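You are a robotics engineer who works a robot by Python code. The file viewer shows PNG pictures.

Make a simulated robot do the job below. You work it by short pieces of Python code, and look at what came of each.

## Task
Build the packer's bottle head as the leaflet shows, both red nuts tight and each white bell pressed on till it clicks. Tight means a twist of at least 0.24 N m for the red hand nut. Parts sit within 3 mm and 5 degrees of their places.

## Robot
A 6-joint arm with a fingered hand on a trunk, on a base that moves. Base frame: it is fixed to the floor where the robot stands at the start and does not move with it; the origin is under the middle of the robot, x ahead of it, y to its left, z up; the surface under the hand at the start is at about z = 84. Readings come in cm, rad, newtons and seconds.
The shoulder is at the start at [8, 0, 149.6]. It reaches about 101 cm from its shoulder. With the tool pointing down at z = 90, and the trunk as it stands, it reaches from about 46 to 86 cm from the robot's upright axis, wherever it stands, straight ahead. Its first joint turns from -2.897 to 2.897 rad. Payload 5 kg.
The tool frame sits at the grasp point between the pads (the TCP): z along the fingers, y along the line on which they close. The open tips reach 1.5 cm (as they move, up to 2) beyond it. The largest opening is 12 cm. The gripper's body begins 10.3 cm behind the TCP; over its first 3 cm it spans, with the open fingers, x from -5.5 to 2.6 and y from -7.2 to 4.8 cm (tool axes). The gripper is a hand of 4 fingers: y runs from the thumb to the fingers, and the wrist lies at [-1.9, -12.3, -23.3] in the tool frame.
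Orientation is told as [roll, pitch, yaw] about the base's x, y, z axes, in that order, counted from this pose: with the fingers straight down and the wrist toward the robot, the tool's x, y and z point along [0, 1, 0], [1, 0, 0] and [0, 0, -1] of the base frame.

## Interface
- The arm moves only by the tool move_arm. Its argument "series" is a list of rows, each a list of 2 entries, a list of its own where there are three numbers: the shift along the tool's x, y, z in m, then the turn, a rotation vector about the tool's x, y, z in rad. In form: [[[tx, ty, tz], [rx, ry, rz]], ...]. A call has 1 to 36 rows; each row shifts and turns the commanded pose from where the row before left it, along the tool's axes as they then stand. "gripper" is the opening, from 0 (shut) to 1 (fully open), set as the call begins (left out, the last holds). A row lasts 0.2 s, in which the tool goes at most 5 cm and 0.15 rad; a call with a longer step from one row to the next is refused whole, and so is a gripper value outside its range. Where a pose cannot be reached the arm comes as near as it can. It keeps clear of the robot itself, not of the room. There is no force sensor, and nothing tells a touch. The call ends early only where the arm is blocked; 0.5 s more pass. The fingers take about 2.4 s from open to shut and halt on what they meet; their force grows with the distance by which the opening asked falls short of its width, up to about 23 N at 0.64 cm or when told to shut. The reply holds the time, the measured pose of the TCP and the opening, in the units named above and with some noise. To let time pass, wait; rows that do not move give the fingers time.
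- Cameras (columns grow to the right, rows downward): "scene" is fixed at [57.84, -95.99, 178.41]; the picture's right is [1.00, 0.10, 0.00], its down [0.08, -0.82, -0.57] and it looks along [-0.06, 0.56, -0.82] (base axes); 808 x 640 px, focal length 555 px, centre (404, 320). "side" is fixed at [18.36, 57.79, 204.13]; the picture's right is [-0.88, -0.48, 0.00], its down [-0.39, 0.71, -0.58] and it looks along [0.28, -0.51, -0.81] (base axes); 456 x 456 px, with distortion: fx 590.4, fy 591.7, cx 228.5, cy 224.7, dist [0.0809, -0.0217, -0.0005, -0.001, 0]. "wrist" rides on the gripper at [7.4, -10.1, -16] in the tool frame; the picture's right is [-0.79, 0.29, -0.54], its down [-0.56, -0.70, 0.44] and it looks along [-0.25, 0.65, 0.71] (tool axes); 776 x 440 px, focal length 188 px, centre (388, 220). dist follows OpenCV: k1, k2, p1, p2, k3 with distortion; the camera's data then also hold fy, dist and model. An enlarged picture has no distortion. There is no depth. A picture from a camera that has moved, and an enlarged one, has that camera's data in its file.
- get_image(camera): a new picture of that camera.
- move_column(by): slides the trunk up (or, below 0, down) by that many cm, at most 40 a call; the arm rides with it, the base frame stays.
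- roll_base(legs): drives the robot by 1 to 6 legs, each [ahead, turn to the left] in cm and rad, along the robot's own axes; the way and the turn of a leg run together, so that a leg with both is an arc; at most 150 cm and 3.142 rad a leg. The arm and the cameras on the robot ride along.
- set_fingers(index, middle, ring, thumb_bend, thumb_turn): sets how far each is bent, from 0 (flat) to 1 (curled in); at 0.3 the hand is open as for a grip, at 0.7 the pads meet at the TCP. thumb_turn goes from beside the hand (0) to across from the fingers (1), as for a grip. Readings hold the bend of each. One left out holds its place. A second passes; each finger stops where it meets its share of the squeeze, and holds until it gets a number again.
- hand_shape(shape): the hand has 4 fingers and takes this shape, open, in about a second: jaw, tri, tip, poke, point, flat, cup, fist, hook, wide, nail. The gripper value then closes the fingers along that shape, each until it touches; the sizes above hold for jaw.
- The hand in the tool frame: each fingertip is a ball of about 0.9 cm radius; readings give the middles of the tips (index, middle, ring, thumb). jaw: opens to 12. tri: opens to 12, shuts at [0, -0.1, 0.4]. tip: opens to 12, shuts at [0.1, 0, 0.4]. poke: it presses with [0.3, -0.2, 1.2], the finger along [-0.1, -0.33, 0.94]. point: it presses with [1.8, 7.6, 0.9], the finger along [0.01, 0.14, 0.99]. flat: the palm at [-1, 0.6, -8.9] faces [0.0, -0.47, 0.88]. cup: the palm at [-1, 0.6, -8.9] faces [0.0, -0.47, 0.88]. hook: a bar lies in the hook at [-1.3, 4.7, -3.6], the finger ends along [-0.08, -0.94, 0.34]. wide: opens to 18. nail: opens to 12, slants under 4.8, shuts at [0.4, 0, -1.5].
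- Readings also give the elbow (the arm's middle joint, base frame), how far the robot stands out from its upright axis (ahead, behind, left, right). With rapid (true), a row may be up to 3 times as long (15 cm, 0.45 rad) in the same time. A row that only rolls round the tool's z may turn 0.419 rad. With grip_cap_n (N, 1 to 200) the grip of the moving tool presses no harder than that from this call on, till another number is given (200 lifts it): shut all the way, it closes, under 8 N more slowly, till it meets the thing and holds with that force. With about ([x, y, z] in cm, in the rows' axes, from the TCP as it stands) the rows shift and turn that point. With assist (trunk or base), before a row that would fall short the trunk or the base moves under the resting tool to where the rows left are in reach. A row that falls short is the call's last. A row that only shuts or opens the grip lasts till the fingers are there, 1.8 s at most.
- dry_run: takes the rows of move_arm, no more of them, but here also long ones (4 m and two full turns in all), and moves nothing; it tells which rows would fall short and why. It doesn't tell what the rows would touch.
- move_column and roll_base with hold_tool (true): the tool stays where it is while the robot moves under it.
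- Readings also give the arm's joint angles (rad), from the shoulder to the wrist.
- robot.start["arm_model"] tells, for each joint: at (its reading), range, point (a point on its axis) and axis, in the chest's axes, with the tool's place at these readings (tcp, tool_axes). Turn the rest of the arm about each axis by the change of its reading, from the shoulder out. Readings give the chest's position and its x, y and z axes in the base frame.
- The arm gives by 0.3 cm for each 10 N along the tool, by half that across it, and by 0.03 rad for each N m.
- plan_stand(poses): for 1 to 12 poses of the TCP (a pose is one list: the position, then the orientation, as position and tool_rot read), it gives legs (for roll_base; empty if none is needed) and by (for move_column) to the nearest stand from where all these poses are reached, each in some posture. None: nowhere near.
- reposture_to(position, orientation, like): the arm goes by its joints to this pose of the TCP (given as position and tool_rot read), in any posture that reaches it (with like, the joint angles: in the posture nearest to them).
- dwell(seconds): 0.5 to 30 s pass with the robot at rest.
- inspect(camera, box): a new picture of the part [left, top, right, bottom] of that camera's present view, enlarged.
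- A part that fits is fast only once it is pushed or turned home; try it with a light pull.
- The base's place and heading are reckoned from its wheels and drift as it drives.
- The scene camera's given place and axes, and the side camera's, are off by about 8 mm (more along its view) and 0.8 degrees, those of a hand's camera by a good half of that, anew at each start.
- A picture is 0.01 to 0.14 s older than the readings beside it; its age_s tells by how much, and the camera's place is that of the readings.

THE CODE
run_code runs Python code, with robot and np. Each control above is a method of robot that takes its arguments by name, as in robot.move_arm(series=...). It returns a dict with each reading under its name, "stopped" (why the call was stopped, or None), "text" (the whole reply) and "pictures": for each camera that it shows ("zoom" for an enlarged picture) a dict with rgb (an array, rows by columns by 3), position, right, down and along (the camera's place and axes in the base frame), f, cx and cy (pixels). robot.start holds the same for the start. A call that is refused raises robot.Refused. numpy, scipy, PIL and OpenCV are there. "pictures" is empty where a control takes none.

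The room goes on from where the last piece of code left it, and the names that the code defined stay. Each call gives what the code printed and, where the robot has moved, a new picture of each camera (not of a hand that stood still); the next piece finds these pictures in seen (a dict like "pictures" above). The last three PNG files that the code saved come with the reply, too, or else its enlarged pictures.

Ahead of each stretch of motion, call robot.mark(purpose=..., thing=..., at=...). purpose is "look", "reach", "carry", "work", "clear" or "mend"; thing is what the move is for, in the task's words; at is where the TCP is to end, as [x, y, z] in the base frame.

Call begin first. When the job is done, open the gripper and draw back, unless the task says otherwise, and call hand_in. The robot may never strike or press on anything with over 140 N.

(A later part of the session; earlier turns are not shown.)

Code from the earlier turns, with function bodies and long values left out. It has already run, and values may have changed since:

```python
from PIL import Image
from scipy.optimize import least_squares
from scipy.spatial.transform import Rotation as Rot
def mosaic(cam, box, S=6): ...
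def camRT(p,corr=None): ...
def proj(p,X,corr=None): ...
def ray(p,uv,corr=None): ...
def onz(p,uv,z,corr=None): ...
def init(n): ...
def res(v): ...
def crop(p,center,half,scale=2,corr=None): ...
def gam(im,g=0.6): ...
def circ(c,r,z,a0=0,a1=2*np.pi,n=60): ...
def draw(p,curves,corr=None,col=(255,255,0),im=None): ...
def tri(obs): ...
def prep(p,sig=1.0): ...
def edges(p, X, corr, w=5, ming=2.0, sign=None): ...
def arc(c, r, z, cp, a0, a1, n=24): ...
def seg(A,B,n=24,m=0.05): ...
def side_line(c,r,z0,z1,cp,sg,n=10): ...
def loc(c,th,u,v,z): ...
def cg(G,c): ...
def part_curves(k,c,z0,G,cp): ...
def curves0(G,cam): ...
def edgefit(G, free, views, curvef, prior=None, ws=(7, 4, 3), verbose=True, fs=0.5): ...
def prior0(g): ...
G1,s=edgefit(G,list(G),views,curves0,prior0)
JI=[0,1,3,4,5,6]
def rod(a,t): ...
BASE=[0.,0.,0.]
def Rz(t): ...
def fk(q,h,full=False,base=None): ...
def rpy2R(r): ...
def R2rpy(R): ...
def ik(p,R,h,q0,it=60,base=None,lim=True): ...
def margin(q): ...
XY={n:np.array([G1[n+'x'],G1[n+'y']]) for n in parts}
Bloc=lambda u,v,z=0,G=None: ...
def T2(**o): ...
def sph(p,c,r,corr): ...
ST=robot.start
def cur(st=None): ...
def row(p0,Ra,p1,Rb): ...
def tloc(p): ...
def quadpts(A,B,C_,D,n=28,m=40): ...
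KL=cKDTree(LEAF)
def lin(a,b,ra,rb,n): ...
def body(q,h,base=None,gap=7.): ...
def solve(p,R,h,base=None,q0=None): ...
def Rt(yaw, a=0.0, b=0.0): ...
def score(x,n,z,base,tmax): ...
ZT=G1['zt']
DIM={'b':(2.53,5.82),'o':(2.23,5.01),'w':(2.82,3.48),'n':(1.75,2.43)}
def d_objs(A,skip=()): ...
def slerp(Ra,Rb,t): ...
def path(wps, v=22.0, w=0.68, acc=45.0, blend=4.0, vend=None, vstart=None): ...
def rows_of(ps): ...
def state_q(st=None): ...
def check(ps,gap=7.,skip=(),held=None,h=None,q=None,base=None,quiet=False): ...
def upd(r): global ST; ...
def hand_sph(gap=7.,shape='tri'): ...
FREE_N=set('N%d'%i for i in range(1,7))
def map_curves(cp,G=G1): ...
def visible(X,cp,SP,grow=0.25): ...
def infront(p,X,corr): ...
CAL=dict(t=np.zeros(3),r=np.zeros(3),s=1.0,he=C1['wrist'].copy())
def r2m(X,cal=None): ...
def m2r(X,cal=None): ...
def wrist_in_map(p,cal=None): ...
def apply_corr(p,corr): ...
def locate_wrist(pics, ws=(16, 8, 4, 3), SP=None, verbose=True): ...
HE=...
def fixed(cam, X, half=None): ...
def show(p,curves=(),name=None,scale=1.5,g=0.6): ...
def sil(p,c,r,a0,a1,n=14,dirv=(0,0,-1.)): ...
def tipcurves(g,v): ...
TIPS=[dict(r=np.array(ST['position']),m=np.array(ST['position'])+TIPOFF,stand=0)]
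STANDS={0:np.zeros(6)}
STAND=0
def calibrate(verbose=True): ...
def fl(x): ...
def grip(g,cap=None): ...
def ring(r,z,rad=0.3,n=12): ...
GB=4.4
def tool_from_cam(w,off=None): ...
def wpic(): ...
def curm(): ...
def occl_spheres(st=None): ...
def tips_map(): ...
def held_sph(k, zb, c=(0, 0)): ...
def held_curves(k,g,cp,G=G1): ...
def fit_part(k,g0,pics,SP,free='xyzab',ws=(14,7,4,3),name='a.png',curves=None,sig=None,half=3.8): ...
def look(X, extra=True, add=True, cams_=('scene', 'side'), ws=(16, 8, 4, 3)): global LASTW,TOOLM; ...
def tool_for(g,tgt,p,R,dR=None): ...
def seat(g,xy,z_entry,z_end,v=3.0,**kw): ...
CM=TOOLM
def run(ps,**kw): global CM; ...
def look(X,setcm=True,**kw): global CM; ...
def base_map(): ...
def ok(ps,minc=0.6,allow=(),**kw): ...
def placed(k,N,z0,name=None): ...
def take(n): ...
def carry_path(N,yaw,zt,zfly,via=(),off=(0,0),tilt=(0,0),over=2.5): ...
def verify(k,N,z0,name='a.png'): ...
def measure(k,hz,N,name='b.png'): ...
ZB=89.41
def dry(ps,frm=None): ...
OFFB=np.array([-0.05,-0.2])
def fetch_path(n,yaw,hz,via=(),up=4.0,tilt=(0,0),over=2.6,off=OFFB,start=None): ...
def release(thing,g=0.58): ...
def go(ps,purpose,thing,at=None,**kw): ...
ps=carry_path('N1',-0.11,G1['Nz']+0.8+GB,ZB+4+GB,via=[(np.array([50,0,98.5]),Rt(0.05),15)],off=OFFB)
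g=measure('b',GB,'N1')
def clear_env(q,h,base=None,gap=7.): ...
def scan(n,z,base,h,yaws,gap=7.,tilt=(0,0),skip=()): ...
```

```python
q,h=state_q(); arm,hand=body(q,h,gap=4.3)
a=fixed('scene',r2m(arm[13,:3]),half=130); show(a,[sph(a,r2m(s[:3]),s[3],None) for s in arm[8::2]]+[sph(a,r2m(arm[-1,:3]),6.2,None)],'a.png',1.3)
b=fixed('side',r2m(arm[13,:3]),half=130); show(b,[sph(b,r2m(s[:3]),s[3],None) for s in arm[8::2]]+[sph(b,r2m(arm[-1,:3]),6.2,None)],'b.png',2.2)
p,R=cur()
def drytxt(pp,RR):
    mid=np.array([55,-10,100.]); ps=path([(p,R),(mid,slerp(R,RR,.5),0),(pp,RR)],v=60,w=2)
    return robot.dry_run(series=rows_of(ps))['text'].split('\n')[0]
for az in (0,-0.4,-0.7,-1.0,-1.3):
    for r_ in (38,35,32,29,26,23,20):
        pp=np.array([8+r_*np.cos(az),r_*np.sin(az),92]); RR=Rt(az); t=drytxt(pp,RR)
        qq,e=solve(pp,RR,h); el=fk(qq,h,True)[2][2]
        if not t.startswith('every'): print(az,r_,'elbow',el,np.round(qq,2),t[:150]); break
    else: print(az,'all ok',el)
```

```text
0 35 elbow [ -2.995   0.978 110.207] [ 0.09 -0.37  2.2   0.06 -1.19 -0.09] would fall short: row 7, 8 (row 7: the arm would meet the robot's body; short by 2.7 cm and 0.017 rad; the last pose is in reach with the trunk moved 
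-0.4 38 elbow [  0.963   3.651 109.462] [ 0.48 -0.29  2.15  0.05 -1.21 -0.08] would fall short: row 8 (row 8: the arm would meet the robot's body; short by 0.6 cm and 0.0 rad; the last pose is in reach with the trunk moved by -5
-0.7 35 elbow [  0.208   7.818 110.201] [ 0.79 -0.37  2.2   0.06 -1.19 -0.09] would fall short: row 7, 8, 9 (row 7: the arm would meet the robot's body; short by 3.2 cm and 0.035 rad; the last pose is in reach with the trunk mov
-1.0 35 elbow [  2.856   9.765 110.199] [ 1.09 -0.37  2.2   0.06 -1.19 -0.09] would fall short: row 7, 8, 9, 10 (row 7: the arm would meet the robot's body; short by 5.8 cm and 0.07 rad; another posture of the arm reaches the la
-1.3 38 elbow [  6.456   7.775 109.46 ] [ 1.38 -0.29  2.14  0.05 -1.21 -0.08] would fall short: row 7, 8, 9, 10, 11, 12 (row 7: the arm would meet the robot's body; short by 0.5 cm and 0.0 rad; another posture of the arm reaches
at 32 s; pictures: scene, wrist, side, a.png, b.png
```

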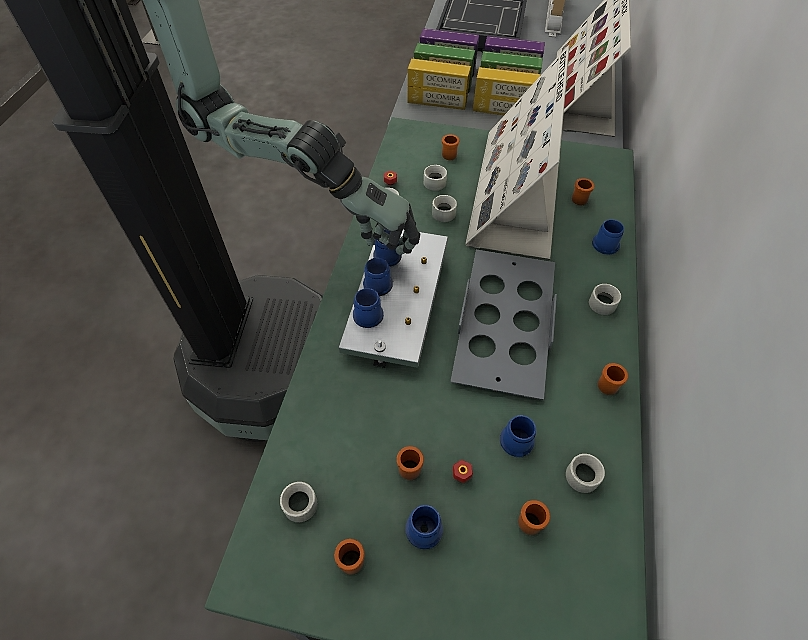

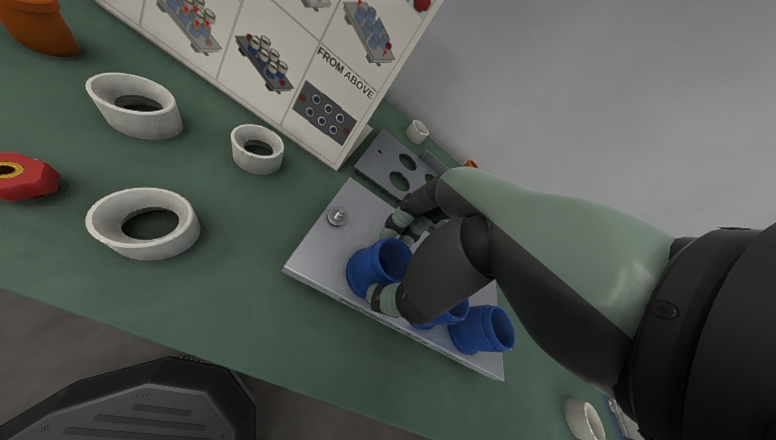

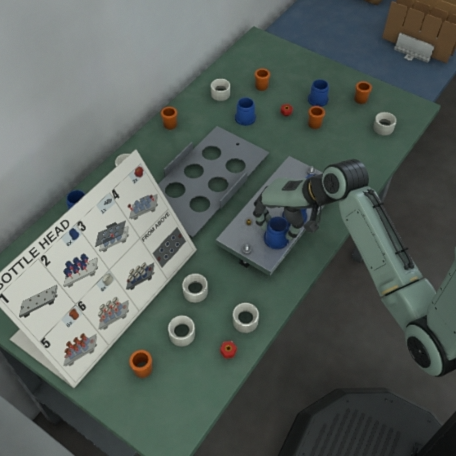

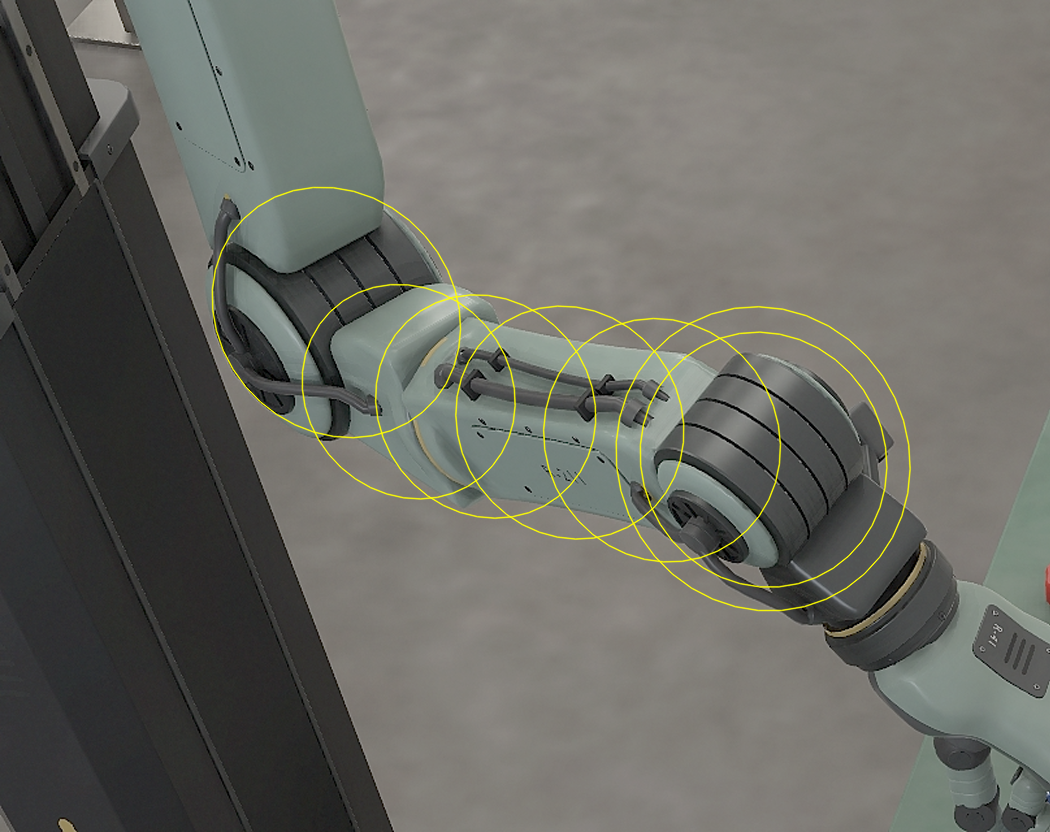

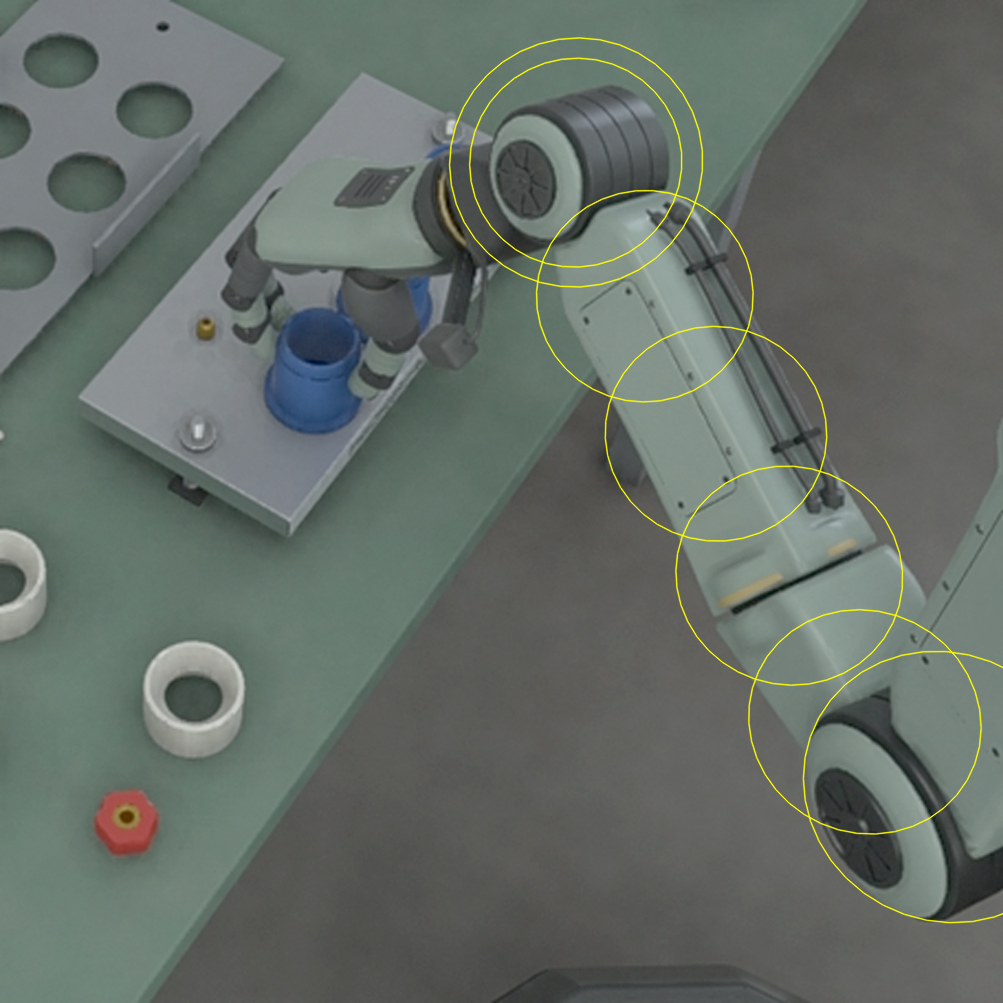

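```python
def hand_sph(gap=7.,shape='tri'):
    y=gap/2+0.93
    s=[lin([-1.9,-12.3,-23.3],[-1.9,-6,-15],4.6,3.5,5),lin([0,-5,-13.5],[0,2.5,-9.5],2.8,2.3,5),lin([-3.5,-5,-13.5],[-3.5,2.5,-9.5],2.5,2.3,5),lin([7.4,-10.1,-16],[7.6,-11.5,-17.6],1.8,2.0,2),
       lin([0,-4,-11],[0,-y-1.3,-4.5],1.9,1.3,5),lin([0,-y-1.3,-4.5],[0,-y,0.45],1.2,1.0,6)]
    for x in (1.1,-1.15): s+=[lin([x,3.3,-9],[x,y+1.8,-4.3],1.2,1.1,4),lin([x,y+1.8,-4.3],[x,y,0.5],1.1,1.0,6)]
    s+=[lin([-3.6,3,-9],[-3.5,1.5,-4.3],1.2,1.1,4),lin([-3.5,1.5,-4.3],[-3.3,-0.8,-6.4],1.1,1,3)]
    return np.vstack(s)
def body(q,h,base=None,gap=7.):
    p,R,pts,axs=fk(q,h,True,base); hs=hand_sph(gap)
    el2=pts[3]-axs[3]*((pts[3]-pts[2])@axs[3])
    arm=np.vstack([lin(pts[1],pts[2],6,6.3,9),lin(el2,pts[4],4.7,4.2,12),lin(pts[4],pts[4],5.0,5.0,1)])
    return arm,np.c_[hs[:,:3]@R.T+p,hs[:,3]]
def arcend(d,t,b=(0,0,0)):
    dx,dy=(d,0) if abs(t)<1e-6 else (d/t*np.sin(t),d/t*(1-np.cos(t)))
    return [b[0]+dx*np.cos(b[2])-dy*np.sin(b[2]),b[1]+dx*np.sin(b[2])+dy*np.cos(b[2]),b[2]+t]
for d,t,h in ((22,-0.2,153),(22,-0.35,153),(21,-0.1,151)):
    Bs=arcend(d,t); print(np.round(Bs,2))
    scan('b6',ZT+GB,Bs,h,[0.7,0.9,1.0,1.1,1.2,1.3]);scan('b6',ZT+GB,Bs,h,[1.0,1.1,1.2,1.3,1.4],tilt=(0.1,-0.1))
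    for n in ('b3','b4'): scan(n,ZT+GB,Bs,h,[-1.2,-0.9,-0.6,-0.3,0.2])
    for n in ('N2','N4','N6'): scan(n,ZB+GB,Bs,h,[-2.2,-1.7,-0.7,0.4,0.55,0.7])
```

```text
[21.85 -2.19 -0.2 ]
b6 h 153 0.7:m0.85 q2=0.55 L-0.8 W2.3 O9.0 | 0.9:m0.68 q2=0.65 L0.7 W2.3 O8.7 | 1.0:m0.56 q2=0.71 L1.5 W2.3 O8.2 | 1.1:m0.36 q2=0.81 L2.9 W2.4 O7.8 | 1.2:X | 1.3:X
b6 h 153 1.0:m0.75 q2=0.63 L0.3 W2.8 O7.8 | 1.1:m0.67 q2=0.67 L0.7 W3.0 O7.3 | 1.2:m0.58 q2=0.72 L1.5 W3.2 O6.8 | 1.3:m0.45 q2=0.79 L2.5 W3.5 O6.4 | 1.4:X
b3 h 153 -1.2:m1.01 q2=0.46 L9.0 W9.0 O4.8 | -0.9:m1.02 q2=0.45 L9.0 W9.0 O4.0 | -0.6:m0.96 q2=0.49 L9.0 W9.0 O3.9 | -0.3:m0.81 q2=0.58 L9.0 W9.0 O3.9 | 0.2:X
b4 h 153 -1.2:m0.55 q2=0.72 L9.0 W9.0 O2.2 | -0.9:m0.36 q2=0.81 L9.0 W9.0 O2.7 | -0.6:X | -0.3:X | 0.2:X
N2 h 153 -2.2:X | -1.7:m0.24 q2=-0.33 L9.0 W9.0 O2.5 | -0.7:m0.31 q2=-0.55 L9.0 W9.0 O1.1 | 0.4:m0.36 q2=-0.30 L9.0 W9.0 O0.8 | 0.6:m0.26 q2=-0.26 L9.0 W9.0 O1.5 | 0.7:m0.17 q2=-0.21 L9.0 W9.0 O2.2
N4 h 153 -2.2:m0.08 q2=-0.15 L9.0 W9.0 O2.2 | -1.7:m0.41 q2=-0.31 L9.0 W9.0 O2.5 | -0.7:m0.37 q2=-0.43 L9.0 W9.0 O1.1 | 0.4:m0.24 q2=-0.14 L9.0 W9.0 O0.8 | 0.6:m0.16 q2=-0.10 L9.0 W9.0 O1.5 | 0.7:m0.08 q2=-0.05 L9.0 W9.0 O2.2
N6 h 153 -2.2:m0.21 q2=-0.08 L9.0 W9.0 O2.2 | -1.7:m0.52 q2=-0.22 L9.0 W9.0 O2.4 | -0.7:m0.49 q2=-0.27 L9.0 W9.0 O1.1 | 0.4:m0.19 q2=0.03 L9.0 W9.0 O0.8 | 0.6:m0.11 q2=0.07 L9.0 W9.0 O1.5 | 0.7:m0.04 q2=0.12 L9.0 W9.0 O2.2
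[21.55 -3.81 -0.35]
b6 h 153 0.7:m0.84 q2=0.56 L-0.5 W2.3 O9.0 | 0.9:m0.66 q2=0.66 L1.1 W2.3 O8.7 | 1.0:m0.54 q2=0.72 L1.9 W2.3 O8.2 | 1.1:m0.33 q2=0.83 L3.3 W2.4 O7.8 | 1.2:X | 1.3:X
b6 h 153 1.0:m0.73 q2=0.64 L0.5 W2.8 O7.8 | 1.1:m0.65 q2=0.68 L1.0 W3.0 O7.3 | 1.2:m0.55 q2=0.74 L1.8 W3.2 O6.8 | 1.3:m0.41 q2=0.81 L2.9 W3.5 O6.4 | 1.4:X
b3 h 153 -1.2:m1.05 q2=0.41 L9.0 W9.0 O4.8 | -0.9:m1.10 q2=0.40 L9.0 W9.0 O4.0 | -0.6:m1.05 q2=0.43 L9.0 W9.0 O3.9 | -0.3:m0.93 q2=0.50 L9.0 W9.0 O3.9 | 0.2:m0.47 q2=0.76 L9.0 W9.0 O4.5
b4 h 153 -1.2:m0.76 q2=0.60 L9.0 W9.0 O2.2 | -0.9:m0.67 q2=0.65 L9.0 W9.0 O2.7 | -0.6:m0.39 q2=0.80 L9.0 W9.0 O3.8 | -0.3:X | 0.2:X
N2 h 153 -2.2:X | -1.7:m0.16 q2=-0.32 L9.0 W9.0 O2.5 | -0.7:m0.30 q2=-0.57 L9.0 W9.0 O1.1 | 0.4:m0.42 q2=-0.35 L9.0 W9.0 O0.8 | 0.6:m0.32 q2=-0.31 L9.0 W9.0 O1.5 | 0.7:m0.23 q2=-0.26 L9.0 W9.0 O2.2
N4 h 153 -2.2:m0.02 q2=-0.16 L9.0 W9.0 O2.2 | -1.7:m0.35 q2=-0.32 L9.0 W9.0 O2.5 | -0.7:m0.35 q2=-0.47 L9.0 W9.0 O1.1 | 0.4:m0.28 q2=-0.20 L9.0 W9.0 O0.8 | 0.6:m0.19 q2=-0.15 L9.0 W9.0 O1.5 | 0.7:m0.11 q2=-0.11 L9.0 W9.0 O2.2
N6 h 153 -2.2:m0.16 q2=-0.10 L9.0 W9.0 O2.2 | -1.7:m0.50 q2=-0.25 L9.0 W9.0 O2.4 | -0.7:m0.45 q2=-0.32 L9.0 W9.0 O1.1 | 0.4:m0.21 q2=-0.03 L9.0 W9.0 O0.8 | 0.6:m0.13 q2=0.02 L9.0 W9.0 O1.5 | 0.7:m0.05 q2=0.06 L9.0 W9.0 O2.2
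[20.97 -1.05 -0.1 ]
b6 h 151 0.7:m0.86 q2=0.58 L-1.3 W2.3 O9.0 | 0.9:m0.69 q2=0.68 L0.1 W2.3 O8.7 | 1.0:m0.57 q2=0.74 L0.9 W2.3 O8.2 | 1.1:m0.38 q2=0.83 L2.3 W2.4 O7.8 | 1.2:X | 1.3:X
b6 h 151 1.0:m0.77 q2=0.65 L-0.2 W2.8 O7.8 | 1.1:m0.69 q2=0.70 L0.2 W3.0 O7.3 | 1.2:m0.59 q2=0.75 L0.9 W3.2 O6.8 | 1.3:m0.47 q2=0.81 L2.0 W3.5 O6.4 | 1.4:X
b3 h 151 -1.2:m0.98 q2=0.51 L9.0 W9.0 O4.8 | -0.9:m0.99 q2=0.51 L9.0 W9.0 O4.0 | -0.6:m0.92 q2=0.55 L9.0 W9.0 O3.9 | -0.3:m0.76 q2=0.64 L9.0 W9.0 O3.9 | 0.2:X
b4 h 151 -1.2:m0.43 q2=0.81 L9.0 W9.0 O2.2 | -0.9:X | -0.6:X | -0.3:X | 0.2:X
N2 h 151 -2.2:X | -1.7:m0.23 q2=-0.30 L9.0 W9.0 O2.5 | -0.7:m0.27 q2=-0.50 L9.0 W9.0 O1.1 | 0.4:m0.29 q2=-0.24 L9.0 W9.0 O0.8 | 0.6:m0.20 q2=-0.20 L9.0 W9.0 O1.5 | 0.7:m0.11 q2=-0.15 L9.0 W9.0 O2.2
N4 h 151 -2.2:m0.06 q2=-0.11 L9.0 W9.0 O2.2 | -1.7:m0.39 q2=-0.26 L9.0 W9.0 O2.5 | -0.7:m0.35 q2=-0.37 L9.0 W9.0 O1.1 | 0.4:m0.19 q2=-0.08 L9.0 W9.0 O0.8 | 0.6:m0.11 q2=-0.04 L9.0 W9.0 O1.5 | 0.7:m0.04 q2=0.01 L9.0 W9.0 O2.2
N6 h 151 -2.2:m0.19 q2=-0.03 L9.0 W9.0 O2.2 | -1.7:m0.50 q2=-0.17 L9.0 W9.0 O2.4 | -0.7:m0.48 q2=-0.21 L9.0 W9.0 O1.1 | 0.4:m0.15 q2=0.09 L9.0 W9.0 O0.8 | 0.6:m0.08 q2=0.13 L9.0 W9.0 O1.5 | 0.7:m0.01 q2=0.17 L9.0 W9.0 O2.2
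at 32 s; pictures: none, as the robot has not moved
```

```python
h=149.6
for d,t in ((15,-0.4),(15,-0.55)):
    Cs=arcend(d,t); print('C',np.round(Cs,2))
    for n in ('b3','b4'): scan(n,ZT+GB,Cs,h,[-1.3,-1.1,-0.9,-0.6])
    for n in ('N4','N6'): scan(n,ZB+GB,Cs,h,[-1.7,-1.4,-1.1,-0.9,0.5])
    for d2,t2 in ((5,0),(8,0),(8,0.3)):
        Bs=arcend(d2,t2,Cs); print(' B',np.round(Bs,2))
        scan('b6',ZT+GB,Bs,h,[0.9,1.0,1.1,1.2,1.3,1.4]);scan('b6',ZT+GB,Bs,h,[1.1,1.2,1.3,1.4,1.5],tilt=(0.05,-0.12))
```

```text
C [14.6  -2.96 -0.4 ]
b3 h 149.6 -1.3:m0.87 q2=0.60 L9.0 W9.0 O5.2 | -1.1:m0.93 q2=0.57 L9.0 W9.0 O4.5 | -0.9:m0.95 q2=0.56 L9.0 W9.0 O4.0 | -0.6:m0.90 q2=0.58 L9.0 W9.0 O3.9
b4 h 149.6 -1.3:m0.64 q2=0.73 L9.0 W9.0 O2.2 | -1.1:m0.64 q2=0.73 L9.0 W9.0 O2.3 | -0.9:m0.57 q2=0.76 L9.0 W9.0 O2.7 | -0.6:X
N4 h 149.6 -1.7:m0.22 q2=-0.12 L9.0 W9.0 O2.5 | -1.4:m0.42 q2=-0.21 L9.0 W9.0 O3.1 | -1.1:m0.38 q2=-0.27 L9.0 W9.0 O2.8 | -0.9:m0.36 q2=-0.30 L9.0 W9.0 O2.1 | 0.5:m0.24 q2=-0.04 L9.0 W9.0 O1.2
N6 h 149.6 -1.7:m0.35 q2=-0.07 L9.0 W9.0 O2.4 | -1.4:m0.49 q2=-0.14 L9.0 W9.0 O3.1 | -1.1:m0.45 q2=-0.19 L9.0 W9.0 O2.8 | -0.9:m0.44 q2=-0.20 L9.0 W9.0 O2.1 | 0.5:m0.18 q2=0.10 L9.0 W9.0 O1.2
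 B [19.21 -4.91 -0.4 ]
b6 h 149.6 0.9:m0.65 q2=0.72 L1.0 W2.3 O8.7 | 1.0:m0.52 q2=0.79 L1.7 W2.3 O8.2 | 1.1:m0.27 q2=0.91 L3.3 W2.4 O7.8 | 1.2:X | 1.3:X | 1.4:X
b6 h 149.6 1.1:m0.68 q2=0.72 L0.5 W3.3 O7.3 | 1.2:m0.57 q2=0.77 L1.1 W3.5 O6.9 | 1.3:m0.41 q2=0.85 L2.3 W3.8 O6.5 | 1.4:X | 1.5:X
 B [21.97 -6.08 -0.4 ]
b6 h 149.6 0.9:m0.82 q2=0.60 L0.4 W2.3 O8.7 | 1.0:m0.79 q2=0.64 L0.8 W2.3 O8.2 | 1.1:m0.70 q2=0.69 L1.5 W2.4 O7.8 | 1.2:m0.58 q2=0.76 L2.2 W2.5 O7.4 | 1.3:m0.39 q2=0.85 L3.4 W2.7 O7.0 | 1.4:X
b6 h 149.6 1.1:m0.78 q2=0.60 L-0.2 W3.3 O7.3 | 1.2:m0.75 q2=0.64 L0.2 W3.5 O6.9 | 1.3:m0.73 q2=0.68 L0.8 W3.8 O6.5 | 1.4:m0.65 q2=0.73 L1.5 W4.0 O6.2 | 1.5:m0.52 q2=0.80 L2.3 W4.3 O6.0
 B [22.33 -4.93 -0.1 ]
b6 h 149.6 0.9:m0.77 q2=0.58 L-0.3 W2.3 O8.7 | 1.0:m0.74 q2=0.62 L0.1 W2.3 O8.2 | 1.1:m0.72 q2=0.67 L0.9 W2.4 O7.8 | 1.2:m0.62 q2=0.73 L1.4 W2.5 O7.4 | 1.3:m0.47 q2=0.81 L2.4 W2.7 O7.0 | 1.4:X
b6 h 149.6 1.1:m0.74 q2=0.58 L-0.9 W3.3 O7.3 | 1.2:m0.71 q2=0.62 L-0.5 W3.5 O6.9 | 1.3:m0.68 q2=0.66 L0.2 W3.8 O6.5 | 1.4:m0.66 q2=0.71 L0.7 W4.0 O6.2 | 1.5:m0.58 q2=0.77 L1.5 W4.3 O6.0
C [14.26 -4.02 -0.55]
b3 h 149.6 -1.3:m0.91 q2=0.58 L9.0 W9.0 O5.2 | -1.1:m0.97 q2=0.54 L9.0 W9.0 O4.5 | -0.9:m0.99 q2=0.53 L9.0 W9.0 O4.0 | -0.6:m0.96 q2=0.55 L9.0 W9.0 O3.9
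b4 h 149.6 -1.3:m0.76 q2=0.66 L9.0 W9.0 O2.2 | -1.1:m0.76 q2=0.66 L9.0 W9.0 O2.3 | -0.9:m0.72 q2=0.68 L9.0 W9.0 O2.7 | -0.6:m0.52 q2=0.79 L9.0 W9.0 O3.8
N4 h 149.6 -1.7:m0.18 q2=-0.11 L9.0 W9.0 O2.5 | -1.4:m0.38 q2=-0.20 L9.0 W9.0 O3.1 | -1.1:m0.38 q2=-0.27 L9.0 W9.0 O2.8 | -0.9:m0.36 q2=-0.30 L9.0 W9.0 O2.1 | 0.5:m0.27 q2=-0.07 L9.0 W9.0 O1.2
N6 h 149.6 -1.7:m0.31 q2=-0.08 L9.0 W9.0 O2.4 | -1.4:m0.48 q2=-0.15 L9.0 W9.0 O3.1 | -1.1:m0.44 q2=-0.20 L9.0 W9.0 O2.8 | -0.9:m0.43 q2=-0.21 L9.0 W9.0 O2.1 | 0.5:m0.20 q2=0.07 L9.0 W9.0 O1.2
 B [18.52 -6.64 -0.55]
b6 h 149.6 0.9:m0.55 q2=0.77 L1.7 W2.3 O8.7 | 1.0:m0.36 q2=0.87 L2.8 W2.3 O8.2 | 1.1:X | 1.2:X | 1.3:X | 1.4:X
b6 h 149.6 1.1:m0.57 q2=0.77 L1.3 W3.3 O7.3 | 1.2:m0.43 q2=0.84 L2.2 W3.5 O6.9 | 1.3:X | 1.4:X | 1.5:X
 B [21.08 -8.2  -0.55]
b6 h 149.6 0.9:m0.80 q2=0.64 L1.2 W2.3 O8.7 | 1.0:m0.70 q2=0.69 L1.7 W2.3 O8.2 | 1.1:m0.59 q2=0.75 L2.4 W2.4 O7.8 | 1.2:m0.41 q2=0.84 L3.6 W2.5 O7.4 | 1.3:X | 1.4:X
b6 h 149.6 1.1:m0.81 q2=0.65 L0.5 W3.3 O7.3 | 1.2:m0.73 q2=0.69 L1.0 W3.5 O6.9 | 1.3:m0.63 q2=0.74 L1.7 W3.8 O6.5 | 1.4:m0.51 q2=0.80 L2.7 W4.0 O6.2 | 1.5:m0.26 q2=0.92 L4.4 W4.3 O6.0
 B [21.6  -7.13 -0.25]
b6 h 149.6 0.9:m0.82 q2=0.60 L0.4 W2.3 O8.7 | 1.0:m0.79 q2=0.64 L0.8 W2.3 O8.2 | 1.1:m0.70 q2=0.69 L1.5 W2.4 O7.8 | 1.2:m0.58 q2=0.76 L2.2 W2.5 O7.4 | 1.3:m0.39 q2=0.85 L3.4 W2.7 O7.0 | 1.4:X
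b6 h 149.6 1.1:m0.78 q2=0.60 L-0.3 W3.3 O7.3 | 1.2:m0.75 q2=0.64 L0.2 W3.5 O6.9 | 1.3:m0.73 q2=0.68 L0.8 W3.8 O6.5 | 1.4:m0.65 q2=0.73 L1.5 W4.0 O6.2 | 1.5:m0.52 q2=0.80 L2.3 W4.3 O6.0
at 32 s; pictures: none, as the robot has not moved
```

```python
def set_base(st=None):
    global BASE
    st=st or ST; c=r2m(st['chest position']); ax=st['chest axes'][0]; BASE=[c[0],c[1],np.arctan2(ax[1],ax[0])+CAL['r'][2]]
def state_q(st=None):
    st=st or ST; return np.array(st['joint angles'])[JI],st['chest position'][2]+CAL['t'][2]
def occl_spheres(st=None):
    set_base(); q,h=state_q(); p,R=curm(); hs=hand_sph(ST['finger_gap']); arm,_=body(q,h)
    return np.vstack([arm,np.c_[hs[:,:3]@R.T+p,hs[:,3]]])
def drive(legs,purpose,thing,at,**kw):
    global STAND,CM
    robot.mark(purpose=purpose,thing=thing,at=fl(m2r(at)))
    r=upd(robot.roll_base(legs=legs,**kw)); print(r['robot x, y, heading'],r['chest position'],r['chest axes'][0])
    STANDS[max(STANDS)+1]=STANDS[STAND].copy(); STAND=max(STANDS); set_base(); CM=curm(); return r
def relocate(name='c.png'):
    pics,SP=look(CM[0],cams_=(),ws=(36,24,16,8,4,3)); set_base(); print('BASE',np.round(BASE,3))
    m=LASTW; Image.fromarray(draw(m,[X for X in map_curves(m['position']) if infront(m,X,None).all()])).resize((1020,840),Image.LANCZOS).save(name)
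set_base()
release('blue housing')
p,R=CM; ps=path([(p,R),(p+[0,0,6],R)]); ok(ps,gap=7.0); run(ps)
r=drive([[14.5,-0.55]],'reach','blue housing',np.r_[XY['b4'],ZT+GB]); print(r['text'])
relocate()
```

```text
t 33.4 stopped None pos [46.59, -17.95, 93.34] rot [0.011, 0.001, -0.117] gap 6.95 h 149.57 tips [[1.2, 4.3, 0.48], [-1.08, 4.39, 0.48], [-3.32, -0.76, -6.58], [0.0, -4.45, 0.4]]
rows 4 ik err 0.00 margin 0.39 dq 0.06 q [ 0.63 -0.08  2.18  0.31 -1.53 -0.43] [('bN1', (0.7, 1)), ('bN3', (2.3, 0)), ('base', (2.6, 0)), ('S1', (4.5, 0)), ('table', (7.6, 0))]
t 34.6 stopped None pos [46.5, -17.75, 99.15] rot [0.011, 0.001, -0.117] gap 6.96 h 149.57 tips [[1.2, 4.3, 0.48], [-1.08, 4.39, 0.48], [-3.32, -0.76, -6.58], [0.0, -4.45, 0.4]]
t 37.1 stopped None pos [44.01, -43.37, 99.33] rot [0.011, 0.002, -0.664] gap 6.96 h 149.62 tips [[1.2, 4.3, 0.48], [-1.08, 4.39, 0.48], [-3.32, -0.76, -6.58], [0.0, -4.45, 0.4]]
[13.73, -3.82, -0.551] [13.7, -3.87, 149.62] [0.853, -0.5219, -0.0002]
t: 37.1
position: [44.01, -43.37, 99.33]
tool_rot: [0.011, 0.002, -0.664]
finger_gap: 6.96
shape: tri
bend: [0.47, 0.47, 0.95, 0.47, 0.99]
fingertips: [[1.2, 4.3, 0.48], [-1.08, 4.39, 0.48], [-3.32, -0.76, -6.58], [0.0, -4.45, 0.4]]
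joint angles: [0.62, -0.075, 0.0, 2.176, 0.302, -1.525, -0.424]
elbow: [20.66, -8.86, 108.5]
trunk travel left (down, up): [-77.5, 6.5]
robot x, y, heading: [13.73, -3.82, -0.551]
stands out: [54.7, 29.6, 33.8, 33.8]
chest position: [13.7, -3.87, 149.62]
chest axes: [[0.853, -0.5219, -0.0002], [0.5219, 0.853, 0.0002], [0.0001, -0.0003, 1.0]]
wrist fit 630 inliers 493 median 0.30 corr [-0.113  0.036  0.002 -0.     0.    -0.001] sd [0.007 0.006 0.005]
cal {'t': [0.1516, 0.3642, 0.2095], 'r': [0.0014, -0.001, -0.0002], 's': 0.9982, 'he': [0.1064, -0.2615, 0.2497, 0.005, 0.0042, -0.0037]} last res [-0.  -0.  -0.  -0.5  0.3  0. ] rms 0.80
tool [ 44.    -43.177  99.531] [ 0.01   0.001 -0.668] cmd-tool [-0.016 -0.073  0.118] [0.    0.001 0.001]
BASE [13.865 -3.619 -0.549]
at 37 s; pictures: scene, wrist, side, c.png
```

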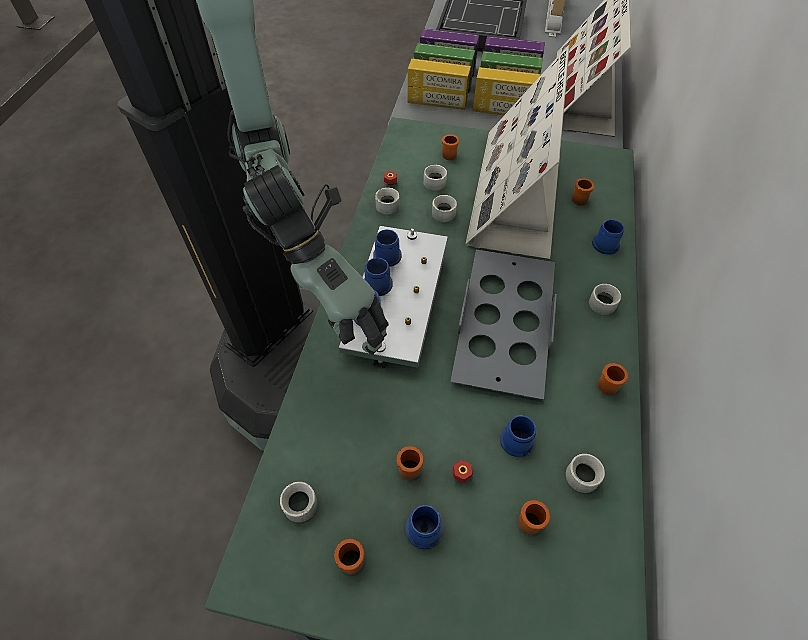

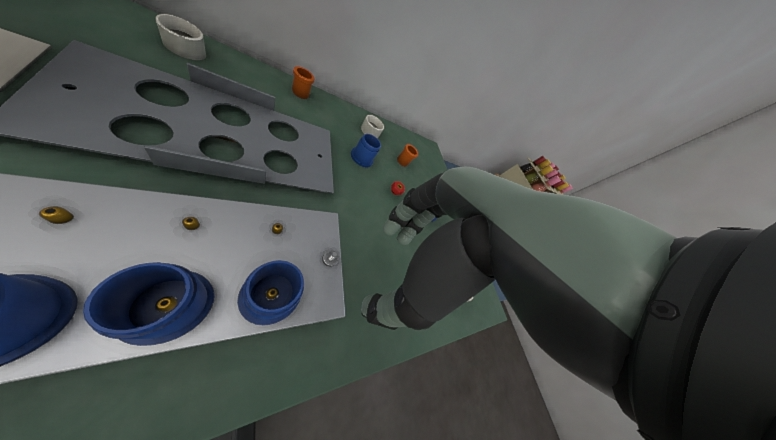

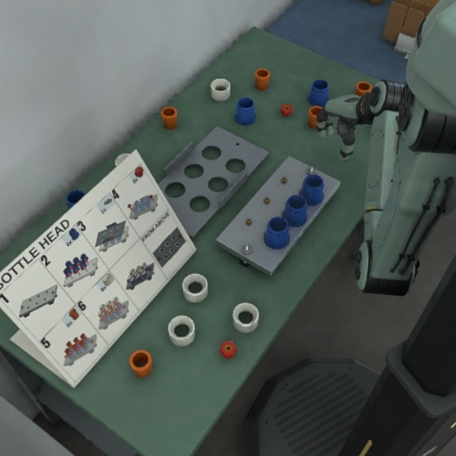

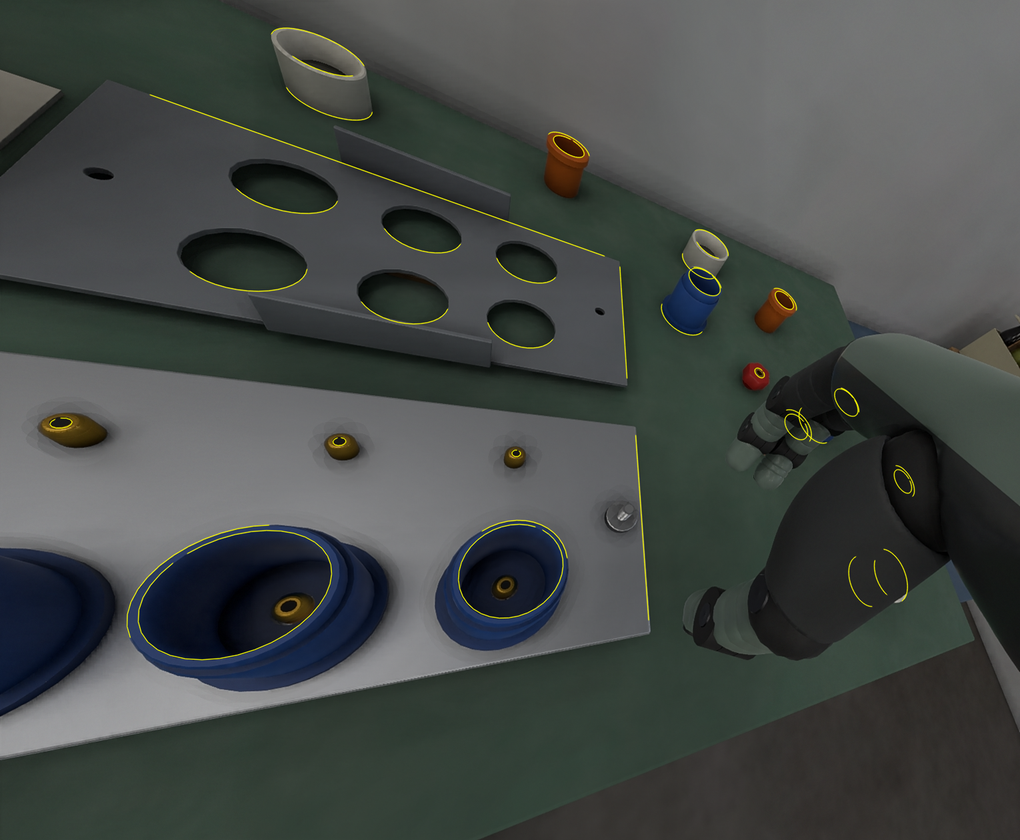

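```python
ps=fetch_path('b4',-0.95,GB,up=0); ok(ps,gap=7.0); assert dry(ps)
go(ps,'reach','blue housing'); grip(0.0,10); take('b4')
ps=carry_path('N4',-1.4,G1['Nz']+0.8+GB,ZB+3.2+GB,off=OFFB,via=[(np.array([55.5,-40,97.3]),Rt(-1.3),8)]); ok(ps,gap=4.4,held=held_sph('b',GB,OFFB)); assert dry(ps)
go(ps,'carry','blue housing',np.r_[XY['N4'],ZB+GB])
g=measure('b',GB,'N4')
```

```text
rows 11 ik err 0.00 margin 0.39 dq 0.24 q [ 0.53  0.71  0.69  0.11 -0.77 -0.18] [('b4', (0.7, 10)), ('o1', (2.7, 11)), ('table', (2.9, 11)), ('bN5', (5.7, 0)), ('o2', (7.1, 11))]
dry: every row is in reach
t 39.7 stopped None pos [59.27, -71.91, 88.51] rot [0.005, 0.005, -0.943] gap 6.94 h 149.62 tips [[1.2, 4.3, 0.48], [-1.08, 4.39, 0.48], [-3.32, -0.76, -6.58], [0.0, -4.45, 0.4]]
t 41.2 stopped None pos [59.26, -71.9, 88.5] rot [0.005, 0.003, -0.943] gap 4.48 h 149.62 tips [[1.08, 2.88, 0.53], [-1.07, 2.8, 0.56], [-3.32, -0.76, -6.58], [0.01, -3.61, 0.29]]
rows 15 ik err 0.00 margin 0.31 dq 0.21 q [-0.31 -0.17  2.16 -0.59 -1.67  1.01] [('held-base', (2.0, 15)), ('held-bN3', (2.5, 14)), ('table', (2.9, 0)), ('held-o1', (3.2, 4)), ('o1', (3.9, 0))]
dry: every row is in reach
t 44.7 stopped None pos [53.47, -26.64, 95.5] rot [0.003, 0.006, -1.4] gap 4.33 h 149.62 tips [[1.08, 2.88, 0.53], [-1.17, 2.84, 0.5], [-3.44, -0.48, -7.87], [0.0, -3.52, 0.22]]
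wrist fit 607 inliers 515 median 0.22 corr [ 0.261  0.088  0.222 -0.001 -0.002 -0.002] sd [0.004 0.006 0.003]
cal {'t': [-0.0763, 0.2937, 0.1769], 'r': [-0.0002, -0.0009, 0.0011], 's': 0.9973, 'he': [0.1183, -0.3768, 0.2923, 0.0062, 0.0037, -0.0054]} last res [1.9 1.4 0.4 0.7 0.2 0.4] rms 0.90
tool [ 53.242 -26.5    95.806] [ 0.002  0.001 -1.402] cmd-tool [ 0.161 -0.058  0.035] [-0.002  0.002  0.002]
fit {'x': 53.157, 'y': -26.263, 'z': 91.48, 'a': 0.007, 'b': 0.0} n [54, 38, 81] inl 149 med 0.19 sd [0.004 0.004 0.004 0.001 0.001]
target [ 53.319 -26.369] in tool [-0.053 -0.242  4.326]
at 45 s; pictures: scene, wrist, side, b.png
```

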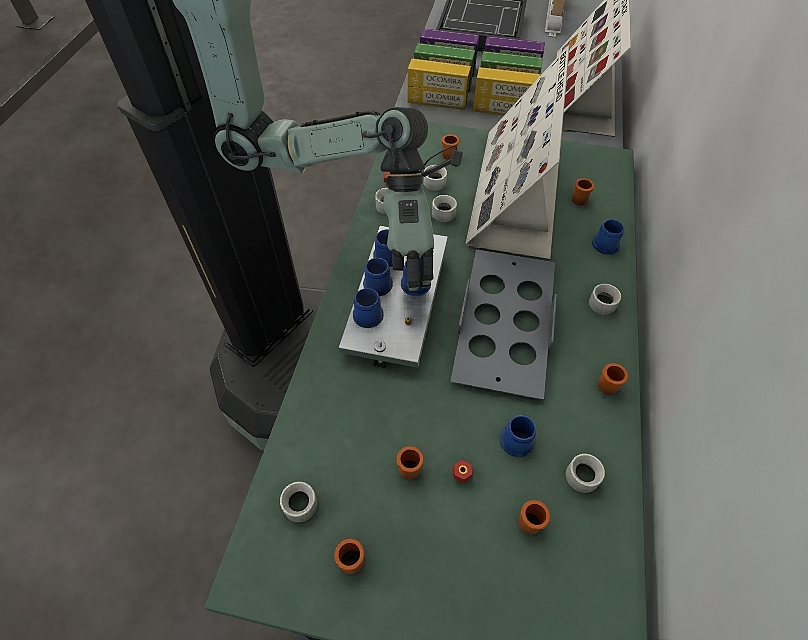

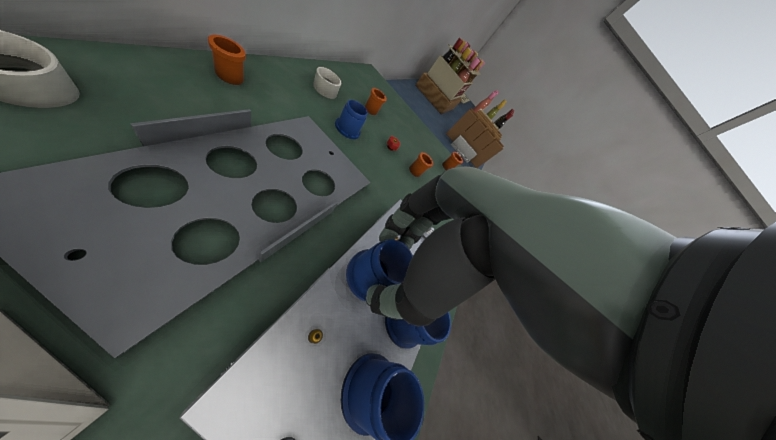

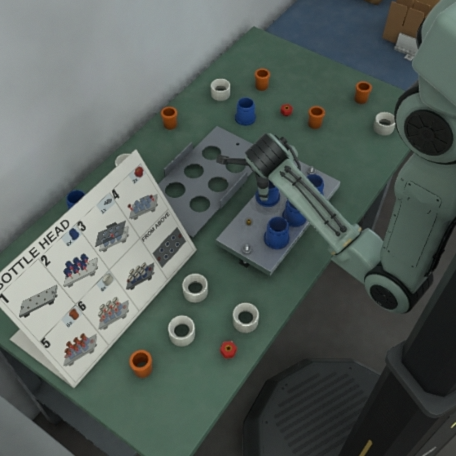

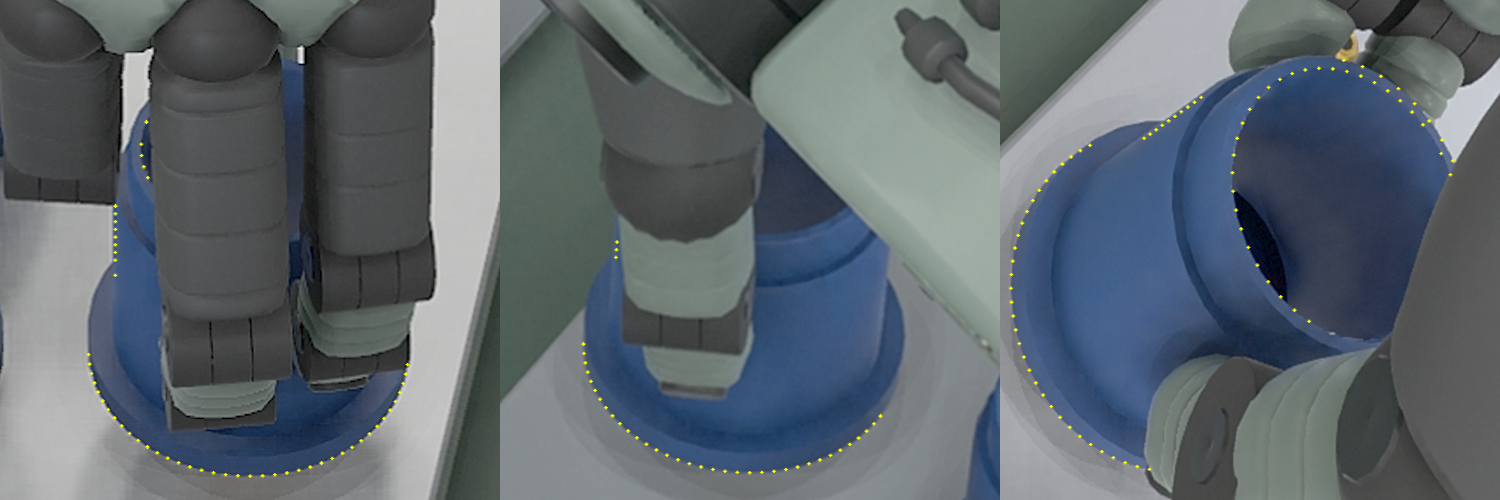

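```python
def tool_of(Rc,c,he,s=1.):
    Rn=Rot.from_rotvec(-he[3:]).as_matrix()@Rc; cn=c-Rn.T@he[:3]*s
    return tool_from_cam(dict(position=cn,right=Rn[0],down=Rn[1],along=Rn[2]))
TIPS[0]['map']=HE[1]['map']
def calibrate(verbose=True):
    ks=sorted(STANDS)
    def cal_of(x,k): i=ks.index(k); return dict(t=x[7+6*i:10+6*i],r=x[10+6*i:13+6*i],s=1+x[6],he=x[:6])
    def f(x):
        r=list(x[:3]/0.4)+list(x[3:6]/0.006)+[x[6]/0.004]
        for i,k in enumerate(ks):
            c=cal_of(x,k); r+=list(c['t']/3)+list(c['r']/[0.002,0.002,0.03])
            if i: c0=cal_of(x,ks[i-1]); r+=list((c['t']-c0['t'])/[.5,.5,.04])+list((c['r']-c0['r'])/[.001,.001,.01])
        for o in HE:
            R,c=camRT(wrist_in_map(o['raw'],cal_of(x,o['stand']))); r+=list((c-o['map'][1])/0.1)+list(Rot.from_matrix(R.T@o['map'][0]).as_rotvec()/0.002)
        for o in TIPS: r+=list((tool_of(*o['map'],x[:6])[0]-o['m'])/0.04)
        return np.array(r)
    s=least_squares(f,np.r_[CAL['he'],CAL['s']-1,np.concatenate([STANDS[k] for k in ks])],loss='soft_l1',x_scale='jac',max_nfev=8)
    for i,k in enumerate(ks): STANDS[k]=s.x[7+6*i:13+6*i]
    CAL.update(cal_of(s.x,STAND))
    if verbose: print('cal',{k:np.round(v,4).tolist() for k,v in CAL.items()},'rms %.2f'%np.sqrt(np.mean(s.fun**2)))
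seat(g,XY['N4'],G1['Nz']+0.25,ZB-0.08); gv=verify('b','N4',ZB)
assert abs(gv['z']-ZB)<0.1
placed('b','N4',ZB)
ps=fetch_path('b3',-0.9,GB,up=3.2); ok(ps,gap=7.0); assert dry(ps)
release('blue housing'); go(ps,'reach','blue housing'); grip(0.0,10); take('b3')
ps=carry_path('N6',-0.9,G1['Nz']+0.8+GB,ZB+3.4+GB,off=OFFB); ok(ps,gap=4.4,held=held_sph('b',GB,OFFB)); assert dry(ps)
go(ps,'carry','blue housing',np.r_[XY['N6'],ZB+GB])
g=measure('b',GB,'N6')
```

```text
t 45.9 stopped None pos [53.69, -26.72, 93.43] rot [0.003, -0.002, -1.399] gap 4.33 h 149.62 tips [[1.08, 2.88, 0.53], [-1.17, 2.84, 0.5], [-3.44, -0.48, -7.87], [0.0, -3.52, 0.22]]
wrist fit 588 inliers 493 median 0.23 corr [ 0.07   0.012  0.129 -0.001 -0.002  0.   ] sd [0.004 0.005 0.003]
cal {'t': [-0.0795, 0.2696, 0.3269], 'r': [0.0003, 0.0005, -0.001], 's': 0.9974, 'he': [0.1176, -0.2644, 0.376, 0.0036, 0.0044, -0.0048]} rms 0.55
tool [ 53.341 -26.518  93.861] [ 0.002 -0.005 -1.403] cmd-tool [ 0.063 -0.058 -0.203] [-0.001  0.     0.001]
fit {'x': 53.272, 'y': -26.338, 'z': 89.421, 'a': 0.0, 'b': -0.014} n [56, 39, 80] inl 148 med 0.20 sd [0.003 0.004 0.004 0.001 0.001]
OFF N4 [-0.048  0.031  0.011] tilt deg 0.80
rows 13 ik err 0.00 margin 0.30 dq 0.19 q [ 0.16  0.56  0.96 -0.14 -0.89  0.24] [('bN4', (0.7, 1)), ('b3', (0.7, 12)), ('base', (2.7, 0)), ('table', (2.9, 13)), ('bN3', (3.1, 0))]
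dry: every row is in reach
t 47.6 stopped None pos [53.66, -26.72, 93.45] rot [0.003, -0.002, -1.399] gap 6.93 h 149.62 tips [[1.15, 4.37, 0.49], [-1.13, 4.31, 0.47], [-3.34, -0.76, -6.61], [0.13, -4.5, 0.31]]
t 50.6 stopped None pos [74.56, -54.69, 88.44] rot [-0.004, 0.004, -0.895] gap 6.94 h 149.62 tips [[1.15, 4.37, 0.49], [-1.13, 4.31, 0.47], [-3.29, -0.79, -6.44], [0.13, -4.5, 0.31]]
t 52.1 stopped None pos [74.63, -54.64, 88.69] rot [-0.002, 0.005, -0.898] gap 4.35 h 149.62 tips [[1.07, 2.86, 0.44], [-1.13, 3.04, 0.47], [-3.3, -0.76, -6.62], [-0.09, -3.66, 0.41]]
rows 11 ik err 0.00 margin 0.38 dq 0.20 q [ 0.12 -0.18  2.16 -0.14 -1.35  0.21] [('held-base', (2.0, 11)), ('held-bN5', (2.5, 11)), ('held-bN4', (2.5, 11)), ('bN4', (2.7, 11)), ('bN5', (2.8, 11))]
dry: every row is in reach
t 54.8 stopped None pos [52.88, -34.66, 95.5] rot [-0.002, 0.005, -0.898] gap 4.08 h 149.62 tips [[1.14, 2.76, 0.52], [-1.07, 2.96, 0.45], [-3.25, -0.53, -7.74], [0.01, -3.4, 0.41]]
wrist fit 533 inliers 426 median 0.30 corr [ 0.032 -0.037 -0.017 -0.001 -0.001  0.001] sd [0.004 0.007 0.004]
cal {'t': [-0.072, 0.2584, 0.3372], 'r': [0.0002, 0.0005, -0.0008], 's': 0.9974, 'he': [0.1167, -0.2631, 0.3761, 0.0035, 0.0043, -0.0048]} rms 0.54
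tool [ 52.654 -34.393  95.821] [-0.005  0.002 -0.899] cmd-tool [-0.057 -0.013  0.021] [ 0.001 -0.005 -0.001]
fit {'x': 52.401, 'y': -34.398, 'z': 91.199, 'a': -0.004, 'b': 0.005} n [43, 78, 78] inl 165 med 0.39 sd [0.005 0.004 0.004 0.001 0.001]
target [ 52.433 -34.28 ] in tool [-0.179 -0.142  4.623]
at 55 s; pictures: scene, wrist, side, a.png, b.png
```

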